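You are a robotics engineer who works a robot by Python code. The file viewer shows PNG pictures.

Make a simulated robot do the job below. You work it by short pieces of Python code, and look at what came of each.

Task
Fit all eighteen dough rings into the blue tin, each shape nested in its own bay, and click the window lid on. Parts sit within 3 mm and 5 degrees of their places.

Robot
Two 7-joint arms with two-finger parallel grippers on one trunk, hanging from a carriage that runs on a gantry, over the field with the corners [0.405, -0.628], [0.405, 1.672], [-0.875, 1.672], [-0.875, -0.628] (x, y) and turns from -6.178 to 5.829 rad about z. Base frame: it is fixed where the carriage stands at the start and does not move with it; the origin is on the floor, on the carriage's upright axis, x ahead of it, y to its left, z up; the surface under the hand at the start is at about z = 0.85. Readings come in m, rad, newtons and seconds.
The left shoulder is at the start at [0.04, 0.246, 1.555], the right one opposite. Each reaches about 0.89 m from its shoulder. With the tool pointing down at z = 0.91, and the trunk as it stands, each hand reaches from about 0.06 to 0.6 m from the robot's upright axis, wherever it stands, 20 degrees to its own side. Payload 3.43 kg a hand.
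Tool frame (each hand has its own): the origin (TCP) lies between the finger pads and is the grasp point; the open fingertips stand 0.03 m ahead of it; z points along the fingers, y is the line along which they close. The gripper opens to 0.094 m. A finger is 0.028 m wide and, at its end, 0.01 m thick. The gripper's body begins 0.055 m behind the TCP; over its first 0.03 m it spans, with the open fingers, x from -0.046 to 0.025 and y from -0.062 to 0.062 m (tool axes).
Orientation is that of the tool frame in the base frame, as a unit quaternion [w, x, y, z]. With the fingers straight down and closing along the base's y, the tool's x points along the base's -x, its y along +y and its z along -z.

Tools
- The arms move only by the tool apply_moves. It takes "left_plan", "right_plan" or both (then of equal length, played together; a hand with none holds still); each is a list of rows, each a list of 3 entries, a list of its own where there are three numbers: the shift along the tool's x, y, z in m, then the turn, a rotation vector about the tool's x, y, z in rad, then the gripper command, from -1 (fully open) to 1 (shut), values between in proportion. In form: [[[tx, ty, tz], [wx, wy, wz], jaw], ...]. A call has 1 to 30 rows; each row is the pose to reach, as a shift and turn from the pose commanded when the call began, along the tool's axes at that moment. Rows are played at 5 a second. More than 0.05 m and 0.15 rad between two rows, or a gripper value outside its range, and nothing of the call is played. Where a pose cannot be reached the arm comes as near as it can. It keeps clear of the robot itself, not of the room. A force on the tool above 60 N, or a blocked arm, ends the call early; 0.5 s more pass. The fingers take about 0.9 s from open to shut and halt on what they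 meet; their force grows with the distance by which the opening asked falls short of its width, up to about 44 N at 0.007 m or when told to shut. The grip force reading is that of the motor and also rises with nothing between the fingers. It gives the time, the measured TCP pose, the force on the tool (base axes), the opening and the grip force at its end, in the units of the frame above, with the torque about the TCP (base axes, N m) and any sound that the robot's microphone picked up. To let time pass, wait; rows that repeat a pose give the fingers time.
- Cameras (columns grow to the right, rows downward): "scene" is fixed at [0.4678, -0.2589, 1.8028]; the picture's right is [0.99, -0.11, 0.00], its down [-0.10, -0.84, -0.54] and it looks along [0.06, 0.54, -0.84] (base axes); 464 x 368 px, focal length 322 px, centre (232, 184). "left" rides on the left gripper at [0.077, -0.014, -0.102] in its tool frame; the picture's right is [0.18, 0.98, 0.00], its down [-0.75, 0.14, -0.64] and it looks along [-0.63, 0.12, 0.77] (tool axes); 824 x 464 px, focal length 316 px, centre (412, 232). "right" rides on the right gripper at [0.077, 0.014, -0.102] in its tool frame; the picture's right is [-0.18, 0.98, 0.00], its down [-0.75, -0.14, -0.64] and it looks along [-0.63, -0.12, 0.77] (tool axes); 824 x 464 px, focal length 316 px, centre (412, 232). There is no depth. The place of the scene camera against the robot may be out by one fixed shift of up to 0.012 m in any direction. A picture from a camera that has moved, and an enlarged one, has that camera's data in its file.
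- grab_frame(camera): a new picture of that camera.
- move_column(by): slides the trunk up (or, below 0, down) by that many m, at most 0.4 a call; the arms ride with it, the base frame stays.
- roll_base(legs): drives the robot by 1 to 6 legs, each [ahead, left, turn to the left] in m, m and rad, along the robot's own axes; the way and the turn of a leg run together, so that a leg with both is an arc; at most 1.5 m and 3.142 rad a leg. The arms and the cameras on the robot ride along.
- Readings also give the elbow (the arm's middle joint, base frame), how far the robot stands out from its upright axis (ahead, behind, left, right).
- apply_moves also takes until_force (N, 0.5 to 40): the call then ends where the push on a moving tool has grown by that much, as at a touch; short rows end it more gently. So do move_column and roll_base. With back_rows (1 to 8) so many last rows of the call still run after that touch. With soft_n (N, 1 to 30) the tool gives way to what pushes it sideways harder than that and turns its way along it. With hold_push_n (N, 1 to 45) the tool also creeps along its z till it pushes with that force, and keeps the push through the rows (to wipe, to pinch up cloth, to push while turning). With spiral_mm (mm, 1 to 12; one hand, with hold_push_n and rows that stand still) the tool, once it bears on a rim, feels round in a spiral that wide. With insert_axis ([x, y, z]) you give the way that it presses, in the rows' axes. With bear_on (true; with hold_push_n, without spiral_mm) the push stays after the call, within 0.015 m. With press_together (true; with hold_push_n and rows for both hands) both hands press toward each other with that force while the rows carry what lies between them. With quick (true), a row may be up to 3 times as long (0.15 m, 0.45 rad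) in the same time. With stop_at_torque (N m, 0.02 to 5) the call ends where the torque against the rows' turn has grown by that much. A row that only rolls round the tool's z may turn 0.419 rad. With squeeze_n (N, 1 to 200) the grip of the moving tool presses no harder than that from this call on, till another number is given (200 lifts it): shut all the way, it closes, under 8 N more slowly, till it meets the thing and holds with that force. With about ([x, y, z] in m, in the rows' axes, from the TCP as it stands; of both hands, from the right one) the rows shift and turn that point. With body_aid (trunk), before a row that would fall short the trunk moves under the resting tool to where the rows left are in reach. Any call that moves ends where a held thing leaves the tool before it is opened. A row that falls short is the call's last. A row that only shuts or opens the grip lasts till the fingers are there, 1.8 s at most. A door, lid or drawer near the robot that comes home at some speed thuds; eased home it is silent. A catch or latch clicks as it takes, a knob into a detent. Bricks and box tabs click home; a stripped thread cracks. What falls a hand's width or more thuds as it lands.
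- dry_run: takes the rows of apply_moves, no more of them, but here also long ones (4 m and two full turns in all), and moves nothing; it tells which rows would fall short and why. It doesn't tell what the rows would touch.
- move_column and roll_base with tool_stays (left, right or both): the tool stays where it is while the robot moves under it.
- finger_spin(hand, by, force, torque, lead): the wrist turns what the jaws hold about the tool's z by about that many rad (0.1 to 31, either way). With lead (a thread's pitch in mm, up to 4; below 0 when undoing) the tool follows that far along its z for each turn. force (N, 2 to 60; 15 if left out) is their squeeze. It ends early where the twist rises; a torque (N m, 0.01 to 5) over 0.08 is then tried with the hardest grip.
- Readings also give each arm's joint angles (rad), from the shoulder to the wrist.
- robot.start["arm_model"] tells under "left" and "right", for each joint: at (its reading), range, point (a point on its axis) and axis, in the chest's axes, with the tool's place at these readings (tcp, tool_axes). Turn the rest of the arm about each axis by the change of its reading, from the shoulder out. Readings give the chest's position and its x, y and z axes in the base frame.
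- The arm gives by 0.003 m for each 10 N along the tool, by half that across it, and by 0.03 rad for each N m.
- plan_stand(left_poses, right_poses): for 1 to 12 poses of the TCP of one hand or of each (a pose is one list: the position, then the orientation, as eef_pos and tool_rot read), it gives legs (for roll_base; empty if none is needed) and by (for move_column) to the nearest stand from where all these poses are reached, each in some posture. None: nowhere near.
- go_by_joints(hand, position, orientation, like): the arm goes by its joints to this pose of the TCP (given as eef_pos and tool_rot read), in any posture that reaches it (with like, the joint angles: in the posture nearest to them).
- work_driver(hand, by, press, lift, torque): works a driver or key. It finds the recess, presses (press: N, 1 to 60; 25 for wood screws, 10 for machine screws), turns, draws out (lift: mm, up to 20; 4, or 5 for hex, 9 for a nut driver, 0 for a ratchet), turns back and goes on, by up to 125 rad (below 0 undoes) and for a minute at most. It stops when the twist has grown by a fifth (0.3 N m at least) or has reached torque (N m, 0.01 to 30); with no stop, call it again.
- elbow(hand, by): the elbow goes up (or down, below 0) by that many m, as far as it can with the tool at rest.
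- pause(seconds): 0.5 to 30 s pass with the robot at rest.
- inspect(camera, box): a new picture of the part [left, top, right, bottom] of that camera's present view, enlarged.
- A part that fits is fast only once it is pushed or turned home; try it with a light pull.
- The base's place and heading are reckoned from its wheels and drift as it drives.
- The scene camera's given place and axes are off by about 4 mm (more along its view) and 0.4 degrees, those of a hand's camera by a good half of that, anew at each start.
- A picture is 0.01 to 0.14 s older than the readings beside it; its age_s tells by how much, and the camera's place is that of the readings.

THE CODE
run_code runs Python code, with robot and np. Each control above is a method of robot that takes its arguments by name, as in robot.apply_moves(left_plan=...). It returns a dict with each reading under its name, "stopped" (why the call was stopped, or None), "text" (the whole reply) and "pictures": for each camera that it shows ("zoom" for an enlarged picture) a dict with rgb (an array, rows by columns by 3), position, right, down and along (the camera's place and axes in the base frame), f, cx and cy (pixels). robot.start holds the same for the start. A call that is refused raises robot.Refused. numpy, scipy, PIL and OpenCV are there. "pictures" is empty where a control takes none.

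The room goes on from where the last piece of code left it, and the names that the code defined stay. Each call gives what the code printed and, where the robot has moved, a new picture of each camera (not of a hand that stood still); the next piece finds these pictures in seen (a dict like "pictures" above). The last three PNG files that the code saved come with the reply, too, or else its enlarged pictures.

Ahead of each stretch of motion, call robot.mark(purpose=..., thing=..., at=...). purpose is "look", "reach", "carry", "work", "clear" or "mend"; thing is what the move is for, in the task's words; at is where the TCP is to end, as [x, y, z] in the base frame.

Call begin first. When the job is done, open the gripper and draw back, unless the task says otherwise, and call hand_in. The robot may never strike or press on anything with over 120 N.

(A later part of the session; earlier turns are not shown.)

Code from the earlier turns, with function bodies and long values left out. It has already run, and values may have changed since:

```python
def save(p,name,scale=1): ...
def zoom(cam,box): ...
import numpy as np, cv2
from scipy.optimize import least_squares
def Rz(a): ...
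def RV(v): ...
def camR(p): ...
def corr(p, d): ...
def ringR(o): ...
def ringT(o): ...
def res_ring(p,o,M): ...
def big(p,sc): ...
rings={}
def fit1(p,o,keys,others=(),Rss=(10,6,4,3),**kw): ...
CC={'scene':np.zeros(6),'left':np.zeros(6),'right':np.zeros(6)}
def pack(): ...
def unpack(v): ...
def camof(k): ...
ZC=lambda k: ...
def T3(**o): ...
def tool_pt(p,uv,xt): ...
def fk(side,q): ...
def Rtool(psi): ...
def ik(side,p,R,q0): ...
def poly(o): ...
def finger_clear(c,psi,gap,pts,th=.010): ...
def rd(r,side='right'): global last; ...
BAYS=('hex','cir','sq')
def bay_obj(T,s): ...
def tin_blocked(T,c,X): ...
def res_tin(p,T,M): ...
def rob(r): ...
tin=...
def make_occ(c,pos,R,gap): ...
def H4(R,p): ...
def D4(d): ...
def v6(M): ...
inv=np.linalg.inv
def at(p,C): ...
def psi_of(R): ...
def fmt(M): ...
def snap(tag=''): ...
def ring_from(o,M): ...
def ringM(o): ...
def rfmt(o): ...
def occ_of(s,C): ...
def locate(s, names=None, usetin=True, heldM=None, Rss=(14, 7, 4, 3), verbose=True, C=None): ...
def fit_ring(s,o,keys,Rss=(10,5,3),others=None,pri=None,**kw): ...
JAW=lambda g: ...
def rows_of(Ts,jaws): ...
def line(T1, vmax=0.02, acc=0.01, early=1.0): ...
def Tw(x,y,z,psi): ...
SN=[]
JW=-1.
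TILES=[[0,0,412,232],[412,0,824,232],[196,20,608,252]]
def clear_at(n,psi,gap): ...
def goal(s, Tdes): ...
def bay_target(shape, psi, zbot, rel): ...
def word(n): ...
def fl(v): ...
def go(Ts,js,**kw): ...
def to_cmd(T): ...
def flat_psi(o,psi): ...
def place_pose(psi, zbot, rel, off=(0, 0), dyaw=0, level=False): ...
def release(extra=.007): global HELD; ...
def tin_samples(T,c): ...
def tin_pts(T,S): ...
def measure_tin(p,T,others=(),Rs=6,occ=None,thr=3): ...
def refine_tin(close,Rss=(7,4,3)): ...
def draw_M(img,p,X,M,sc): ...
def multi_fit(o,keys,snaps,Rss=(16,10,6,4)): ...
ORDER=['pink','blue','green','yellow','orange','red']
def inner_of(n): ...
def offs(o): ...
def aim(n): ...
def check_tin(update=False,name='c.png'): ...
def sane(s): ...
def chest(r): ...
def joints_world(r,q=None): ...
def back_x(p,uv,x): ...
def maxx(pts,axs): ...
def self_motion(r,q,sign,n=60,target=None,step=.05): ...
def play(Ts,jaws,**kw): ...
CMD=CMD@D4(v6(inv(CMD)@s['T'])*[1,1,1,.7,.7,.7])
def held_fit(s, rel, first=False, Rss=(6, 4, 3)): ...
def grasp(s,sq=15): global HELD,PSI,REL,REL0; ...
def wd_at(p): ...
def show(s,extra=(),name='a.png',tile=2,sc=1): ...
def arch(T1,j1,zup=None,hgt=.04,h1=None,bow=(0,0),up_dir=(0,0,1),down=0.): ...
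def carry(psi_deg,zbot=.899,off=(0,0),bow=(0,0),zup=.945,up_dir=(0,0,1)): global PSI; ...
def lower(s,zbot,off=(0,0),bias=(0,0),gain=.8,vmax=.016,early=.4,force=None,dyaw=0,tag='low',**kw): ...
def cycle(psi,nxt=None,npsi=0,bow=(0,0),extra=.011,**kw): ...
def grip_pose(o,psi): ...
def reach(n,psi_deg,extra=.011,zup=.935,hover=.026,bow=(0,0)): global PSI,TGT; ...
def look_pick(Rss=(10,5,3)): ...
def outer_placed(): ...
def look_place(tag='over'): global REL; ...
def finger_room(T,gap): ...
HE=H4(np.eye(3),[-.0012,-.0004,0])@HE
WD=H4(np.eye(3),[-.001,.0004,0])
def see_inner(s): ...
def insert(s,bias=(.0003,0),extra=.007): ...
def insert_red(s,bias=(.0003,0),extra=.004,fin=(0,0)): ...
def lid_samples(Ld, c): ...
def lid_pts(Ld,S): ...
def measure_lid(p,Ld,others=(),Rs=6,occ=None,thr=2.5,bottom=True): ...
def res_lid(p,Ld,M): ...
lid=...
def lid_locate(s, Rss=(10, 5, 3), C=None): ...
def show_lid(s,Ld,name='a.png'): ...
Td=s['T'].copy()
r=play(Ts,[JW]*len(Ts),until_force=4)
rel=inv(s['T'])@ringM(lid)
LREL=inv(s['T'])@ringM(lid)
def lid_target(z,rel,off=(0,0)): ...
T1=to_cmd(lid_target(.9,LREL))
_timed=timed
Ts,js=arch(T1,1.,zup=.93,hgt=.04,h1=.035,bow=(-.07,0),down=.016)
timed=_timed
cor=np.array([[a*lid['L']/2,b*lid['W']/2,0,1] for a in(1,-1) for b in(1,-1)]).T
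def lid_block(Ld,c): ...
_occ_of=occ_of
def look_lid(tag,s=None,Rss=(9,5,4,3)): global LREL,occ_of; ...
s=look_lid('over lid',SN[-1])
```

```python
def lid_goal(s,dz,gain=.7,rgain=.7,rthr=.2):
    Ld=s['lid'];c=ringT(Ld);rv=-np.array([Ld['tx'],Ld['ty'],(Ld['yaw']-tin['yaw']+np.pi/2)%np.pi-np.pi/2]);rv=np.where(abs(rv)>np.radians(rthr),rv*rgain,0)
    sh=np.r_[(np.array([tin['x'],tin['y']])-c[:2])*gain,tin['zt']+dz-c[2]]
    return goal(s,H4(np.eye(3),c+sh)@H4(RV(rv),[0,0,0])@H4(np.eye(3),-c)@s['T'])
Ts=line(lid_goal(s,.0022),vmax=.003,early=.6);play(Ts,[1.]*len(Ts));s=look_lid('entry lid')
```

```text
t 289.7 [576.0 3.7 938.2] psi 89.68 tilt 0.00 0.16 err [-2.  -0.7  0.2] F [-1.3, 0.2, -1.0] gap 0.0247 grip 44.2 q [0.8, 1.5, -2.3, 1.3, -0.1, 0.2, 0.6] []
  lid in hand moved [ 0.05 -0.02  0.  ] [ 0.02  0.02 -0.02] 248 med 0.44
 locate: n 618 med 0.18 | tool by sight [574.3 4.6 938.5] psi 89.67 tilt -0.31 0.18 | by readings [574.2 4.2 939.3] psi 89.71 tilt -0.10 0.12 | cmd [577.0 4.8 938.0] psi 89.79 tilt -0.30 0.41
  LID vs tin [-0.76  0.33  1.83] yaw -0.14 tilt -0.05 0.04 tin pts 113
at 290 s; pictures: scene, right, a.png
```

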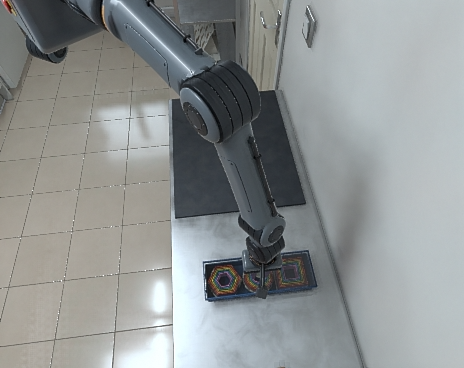

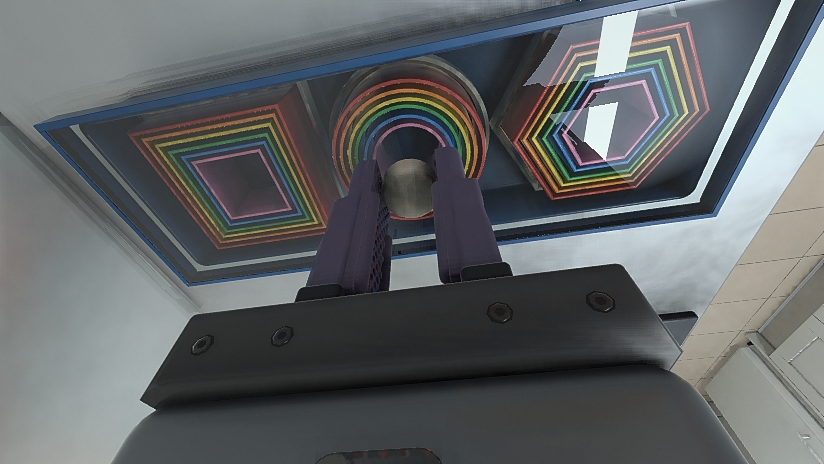

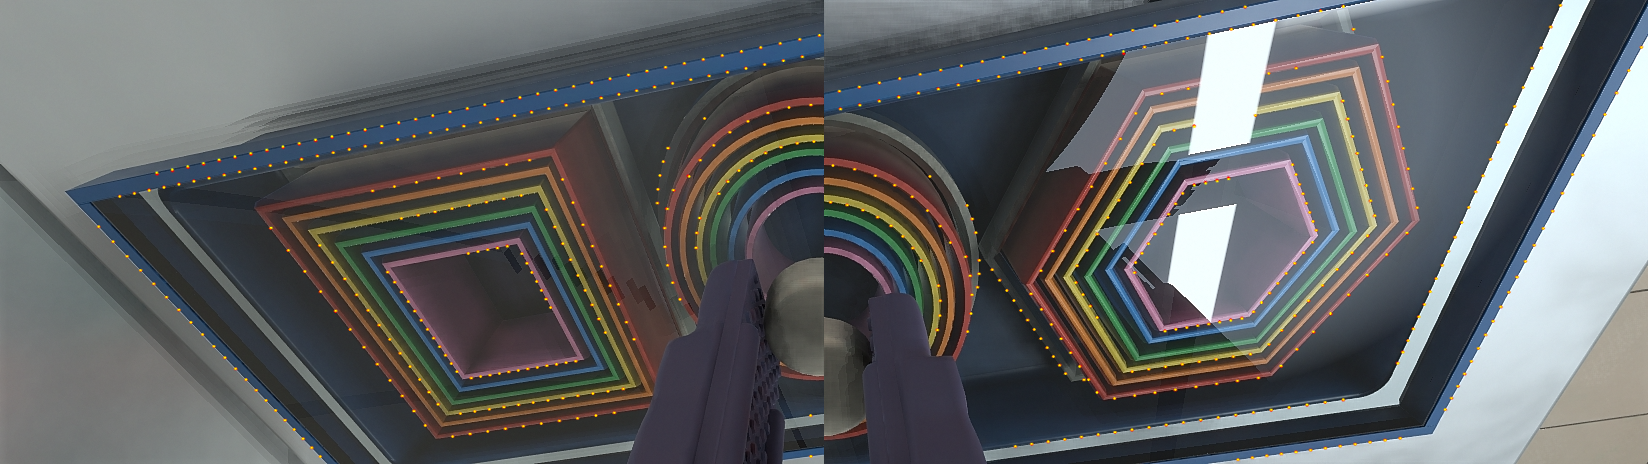

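```python
T1=lid_goal(s,-.0105,gain=.7);d=v6(inv(CMD)@T1);zs=[.0004,.001,.002,.003,.0042,.0056,.007,.0084,.0096,.0106,.0115,d[2]]
Ts=[CMD@D4(np.r_[d[:2],z,d[3:]]) for z in zs]
r=play(Ts,[1.]*len(Ts),until_force=5);print(r['right_torque']);s=look_lid('on lid')
```

```text
STOPPED stopped in row 10 (right hand): the force on the tool changed by as much as was asked; the commanded pose now lies on the row's line, as far along as the tool got
 t 292.3 [576.2 2.5 929.9] psi 89.68 tilt -0.24 0.24 err [-2.4 -1.7 -0. ] F [-0.7, -0.4, 0.2] gap 0.0247 grip 43.9 q [0.8, 1.5, -2.3, 1.3, -0.0, 0.3, 0.6] []
[-0.04, -0.1, 0.03]
  lid in hand moved [-0.02  0.06  0.01] [ 0.11 -0.01  0.01] 248 med 0.42
 locate: n 554 med 0.19 | tool by sight [574.8 4.5 930.8] psi 89.69 tilt -0.31 0.15 | by readings [574.9 3.1 930.6] psi 89.69 tilt -0.16 0.05 | cmd [577.6 4.6 929.9] psi 89.79 tilt -0.30 0.41
  LID vs tin [-0.22  0.21 -5.85] yaw -0.11 tilt -0.16 0.03 tin pts 73
at 292 s; pictures: scene, right, a.png
```

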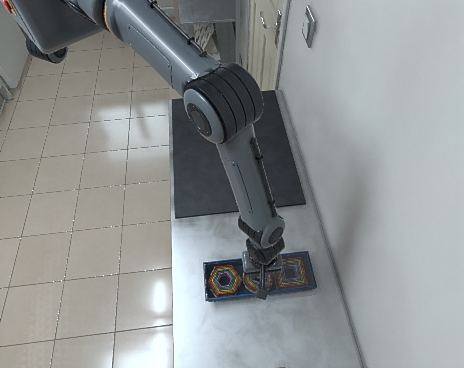

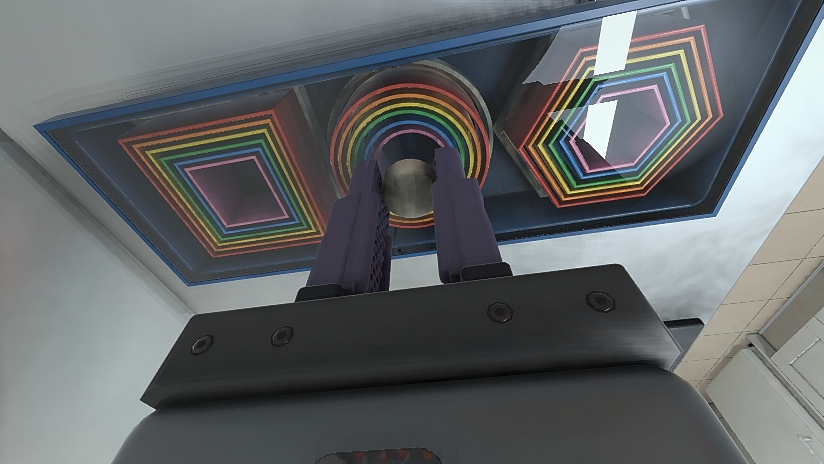

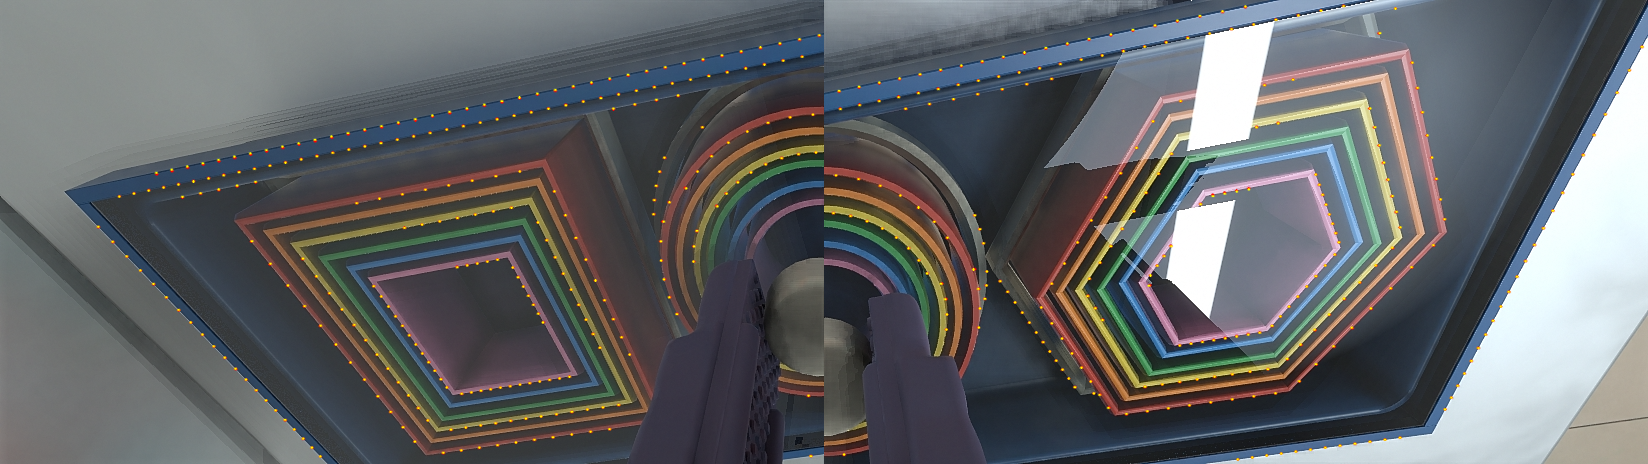

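```python
robot.mark(purpose='work',thing='window lid',at=fl(CMD[:3,3]-[0,0,.004]))
C_on=CMD.copy()
Ts=[CMD@D4(np.r_[0,0,z,0,0,0]) for z in np.arange(1,14)*.001]
r=play(Ts,[1.]*len(Ts),until_force=28);print([l for l in r['text'].split('\n') if not l.startswith(('left','chest','robot','stands','trunk'))]);s=look_lid('pressed lid')
```

```text
STOPPED stopped in row 9 (right hand): the force on the tool changed by as much as was asked; the commanded pose now lies on the row's line, as far along as the tool got
 t 294.5 [575.1 2.8 930.4] psi 89.68 tilt -0.16 0.16 err [-3.5 -1.4  0.5] F [-2.1, -0.2, 0.3] gap 0.0247 grip 44.2 q [0.6, 1.5, -2.2, 1.3, -0.0, 0.3, 0.6] ['heard: snap']
['time: 294.5', 'right_eef_pos: [0.5751, 0.0028, 0.9304]', 'right_tool_rot: [-0.002, -0.705, 0.709, 0.0]', 'right_wrist_force: [-2.1, -0.2, 0.3]', 'right_torque: [-0.01, -0.13, 0.07]', 'right_finger_gap: 0.0247', 'right_grip_force: 44.2', 'right_joint angles: [0.635, 1.511, -2.175, 1.267, -0.035, 0.257, 0.606]', 'right_elbow: [0.4981, 0.0989, 1.4616]', "right joints allow a turn about the tool's z of: [2.269, -3.665]", 'heard: snap', 'stops so far: 1', "stopped in row 9 (right hand): the force on the tool changed by as much as was asked; the commanded pose now lies on the row's line, as far along as the tool got"]
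  lid in hand moved [-0.03  0.03  0.02] [0.08 0.03 0.08] 246 med 0.41
 locate: n 555 med 0.19 | tool by sight [575.0 4.7 929.6] psi 89.72 tilt -0.22 0.17 | by readings [574.4 3.6 930.8] psi 89.63 tilt -0.06 0.10 | cmd [577.6 4.6 929.9] psi 89.79 tilt -0.30 0.41
  LID vs tin [ 0.06  0.39 -7.05] yaw 0.00 tilt -0.15 0.02 tin pts 75
at 295 s; pictures: scene, a.png
```

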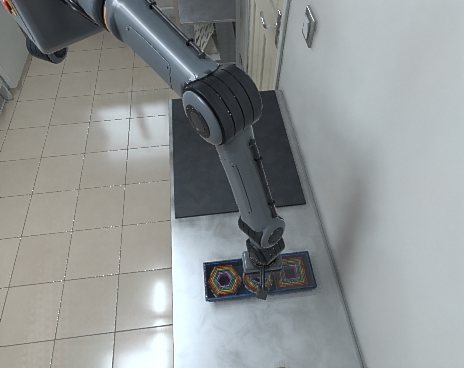

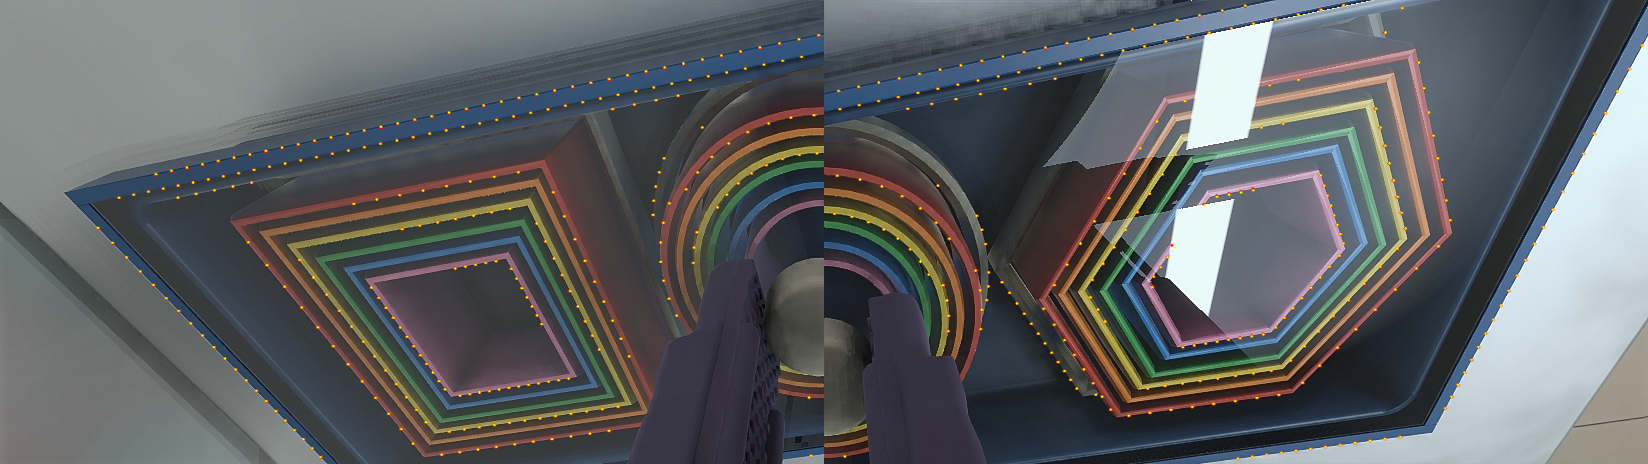

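```python
C_seat=CMD.copy();T_seat=s['T'].copy();P_seat=s['Tm'][:3,3].copy()
robot.mark(purpose='work',thing='window lid',at=fl(CMD[:3,3]+[0,0,.0025]))
Ts=[CMD@D4(np.r_[0,0,-z,0,0,0]) for z in(.0008,.0016,.0025,.0025,.0025)]
r=play(Ts,[1.]*len(Ts),until_force=6);print(r.get('right_mean force'));s=look_lid('pull lid');print((s['Tm'][:3,3]-P_seat)*1e3)
```

```text
STOPPED stopped in row 3 (right hand): the force on the tool changed by as much as was asked; the commanded pose now lies on the row's line, as far along as the tool got
 t 295.7 [576.2 5.4 929.2] psi 89.68 tilt -0.16 0.16 err [-2.4  1.2 -0.7] F [-0.8, 0.6, -0.2] gap 0.0247 grip 43.4 q [0.6, 1.5, -2.2, 1.3, -0.0, 0.3, 0.6] []
None
  lid in hand moved [ 0.03 -0.01 -0.01] [-0.02 -0.    0.01] 246 med 0.45
 locate: n 552 med 0.19 | tool by sight [575.0 4.7 929.6] psi 89.72 tilt -0.30 0.17 | by readings [574.9 4.8 929.6] psi 89.68 tilt -0.19 0.16 | cmd [577.6 4.6 929.9] psi 89.79 tilt -0.30 0.41
  LID vs tin [ 0.06  0.37 -7.03] yaw 0.01 tilt -0.21 0.01 tin pts 73
[ 0.5652  1.289  -1.2451]
at 296 s; pictures: scene, a.png
```

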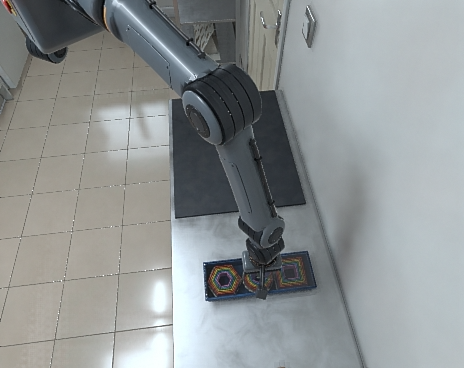

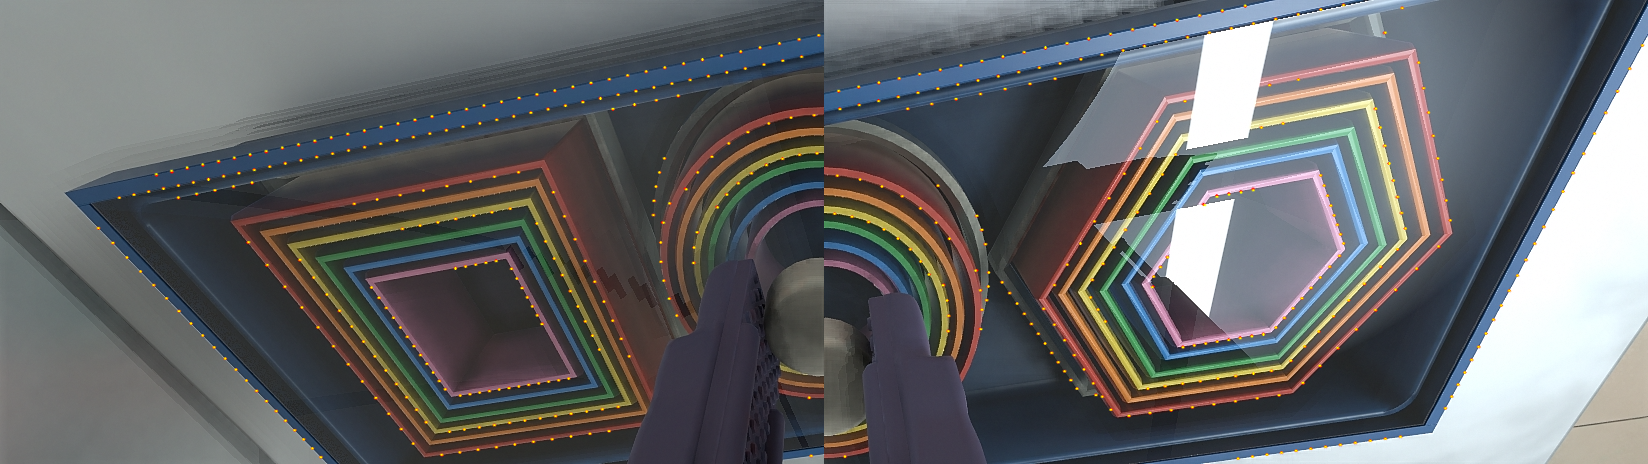

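```python
T1=Tw(.50,.22,1.05,np.radians(60))
robot.mark(purpose='clear',thing='window lid',at=fl(T1[:3,3]))
play([CMD.copy()],[JAW(.045)])
assert last['right_finger_gap']>.038
Ts,js=arch(T1,-1.,zup=.965,hgt=.04,h1=0.);go(Ts,js)
ps=[zoom('scene',[198,245,274,305]),zoom('scene',[222,244,298,304]),zoom('scene',[245,243,321,303])]
C=corr(ps[0],CC['scene']);C=H4(camR(C),C['position']);Ld=dict(s['lid'])
for Rs in(6,3):
    Ms=[(at(p,C),measure_lid(at(p,C),Ld,Rs=Rs,bottom=False)) for p in ps];keys=['x','y','yaw']
    f=lambda v:rob(np.concatenate([res_lid(p,{**Ld,**dict(zip(keys,v))},M) for p,M in Ms if M is not None])/.7)
    r=least_squares(f,[Ld[k] for k in keys],x_scale='jac');Ld.update(zip(keys,r.x))
print('lid',rfmt(Ld),'before',rfmt(s['lid']),len(r.fun),np.median(abs(r.fun)))
C2=ringM(s['lid'])@inv(ringM(Ld))@C;lb=lid_block(s['lid'],C2[:3,3]);oth=list(rings.values())
for p,sh in zip(ps,BAYS):
    txt=sh
    for c in ORDER:
        n=c+'_'+sh;o=dict(rings[n]);k,med=fit1(at(p,C2),o,['x','y']+(['yaw'] if sh!='cir' else []),[q for q in oth if q is not rings[n]],Rss=(3,2,2),toponly=True,occ=lambda X:tin_blocked(tin,C2[:3,3],X)|lb(X),thr=2)
        a,b=offs(o);txt+=' | %s %.1f %.1f %.1f (n%d %.2f)'%(c,*(a*1e3),np.degrees(b),k,med)
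    print(txt)
save(zoom('scene',[195,230,325,320]),'a.png',2.5);save(zoom('scene',[280,0,340,56]),'b.png')
```

```text
t 296.4 [576.6 2.3 930.3] psi 89.68 tilt -0.16 0.16 err [-2.  -1.9  0.4] F [-1.2, 0.1, -0.1] gap 0.0457 grip 0.1 q [0.6, 1.5, -2.2, 1.3, -0.0, 0.3, 0.6] ['right_mean force: [-0.33, 0.72, 0.27]']
 t 298.9 [497.7 219.3 1050.1] psi 59.75 tilt -0.03 -0.41 err [-2.3 -0.7  0.1] F [-0.4, 0.2, 0.4] gap 0.0941 grip 0.1 q [0.8, 1.9, -1.9, 2.2, -0.5, -0.4, 1.2] []
lid [574.3 5.1 884.6] yaw 179.46 tilt -0.21 0.01 before [574.9 4.6 884.6] yaw 179.58 tilt -0.21 0.01 527 0.39885726364584106
hex | pink -0.3 0.4 0.4 (n68 0.11) | blue -0.4 -0.4 0.1 (n68 0.06) | green -0.0 0.5 -0.2 (n68 0.09) | yellow 0.5 -0.1 -0.3 (n70 0.14) | orange 0.4 -0.2 -0.3 (n70 0.12) | red 0.3 0.2 -0.4 (n70 0.08)
cir | pink -0.9 0.2 0.0 (n48 0.08) | blue -0.3 -0.2 0.0 (n60 0.05) | green 0.2 -1.0 0.0 (n72 0.06) | yellow -0.1 -0.1 0.0 (n72 0.07) | orange 0.1 0.1 0.0 (n72 0.07) | red -0.2 0.0 0.0 (n73 0.11)
sq | pink -0.5 -0.6 0.2 (n65 0.07) | blue -1.1 -0.2 -0.1 (n67 0.05) | green -0.1 0.1 -0.1 (n68 0.07) | yellow 0.0 -0.2 -0.1 (n69 0.07) | orange 0.2 -0.2 -0.2 (n69 0.06) | red 0.9 0.2 -0.1 (n70 0.09)
at 299 s; pictures: scene, right, a.png, b.png
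```

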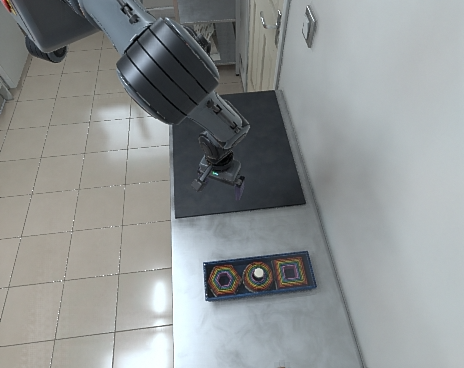

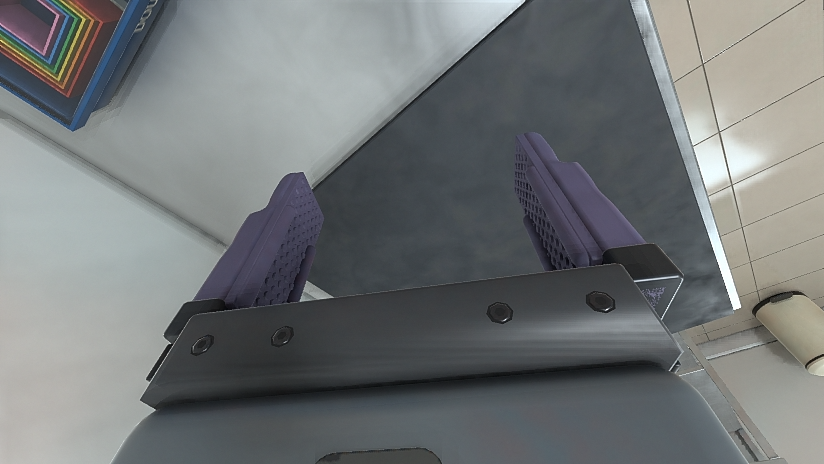

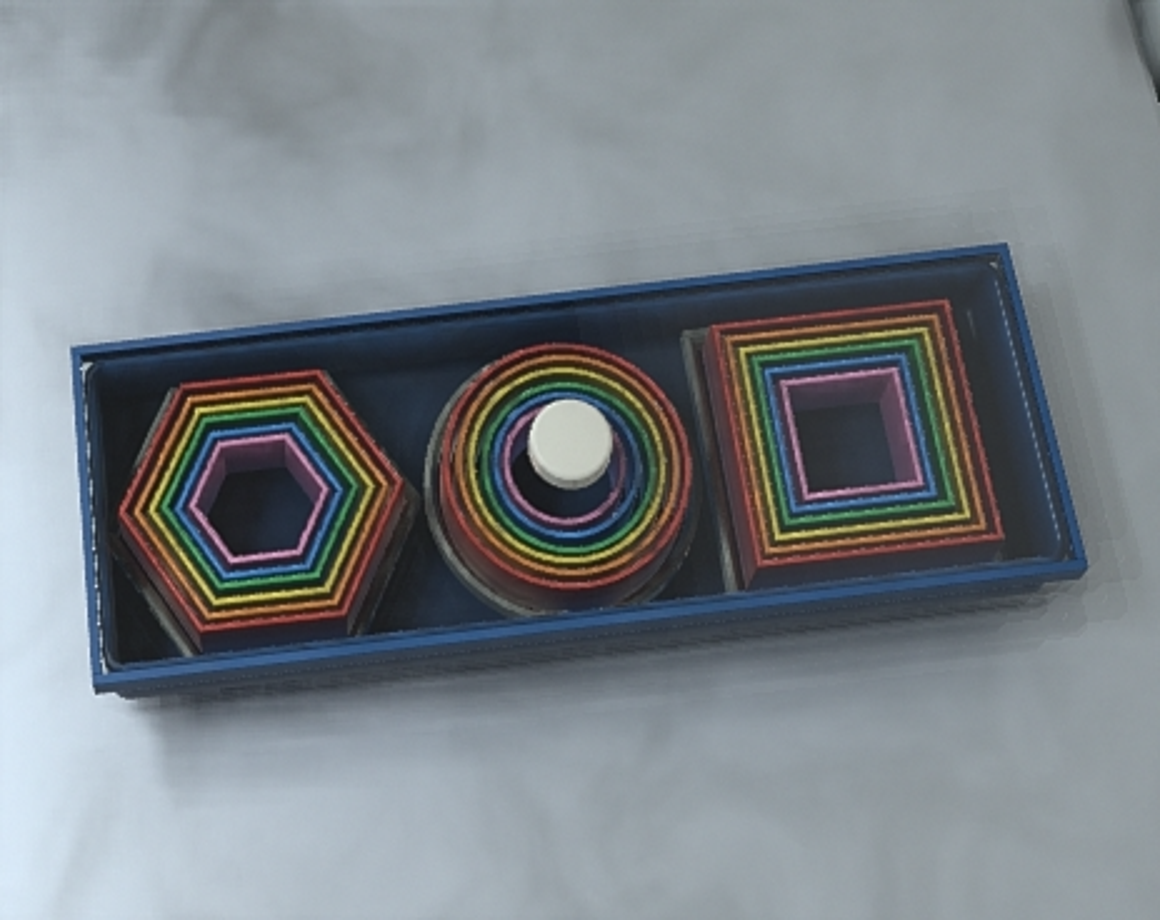

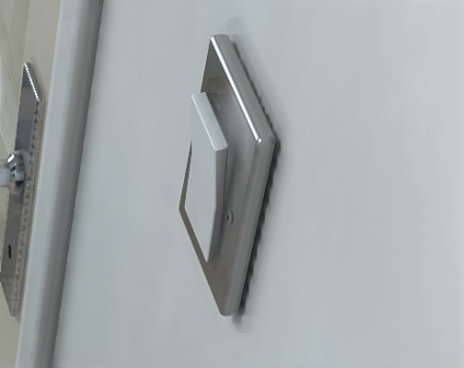

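Request:
hand_in()

```text
Handed in.
```

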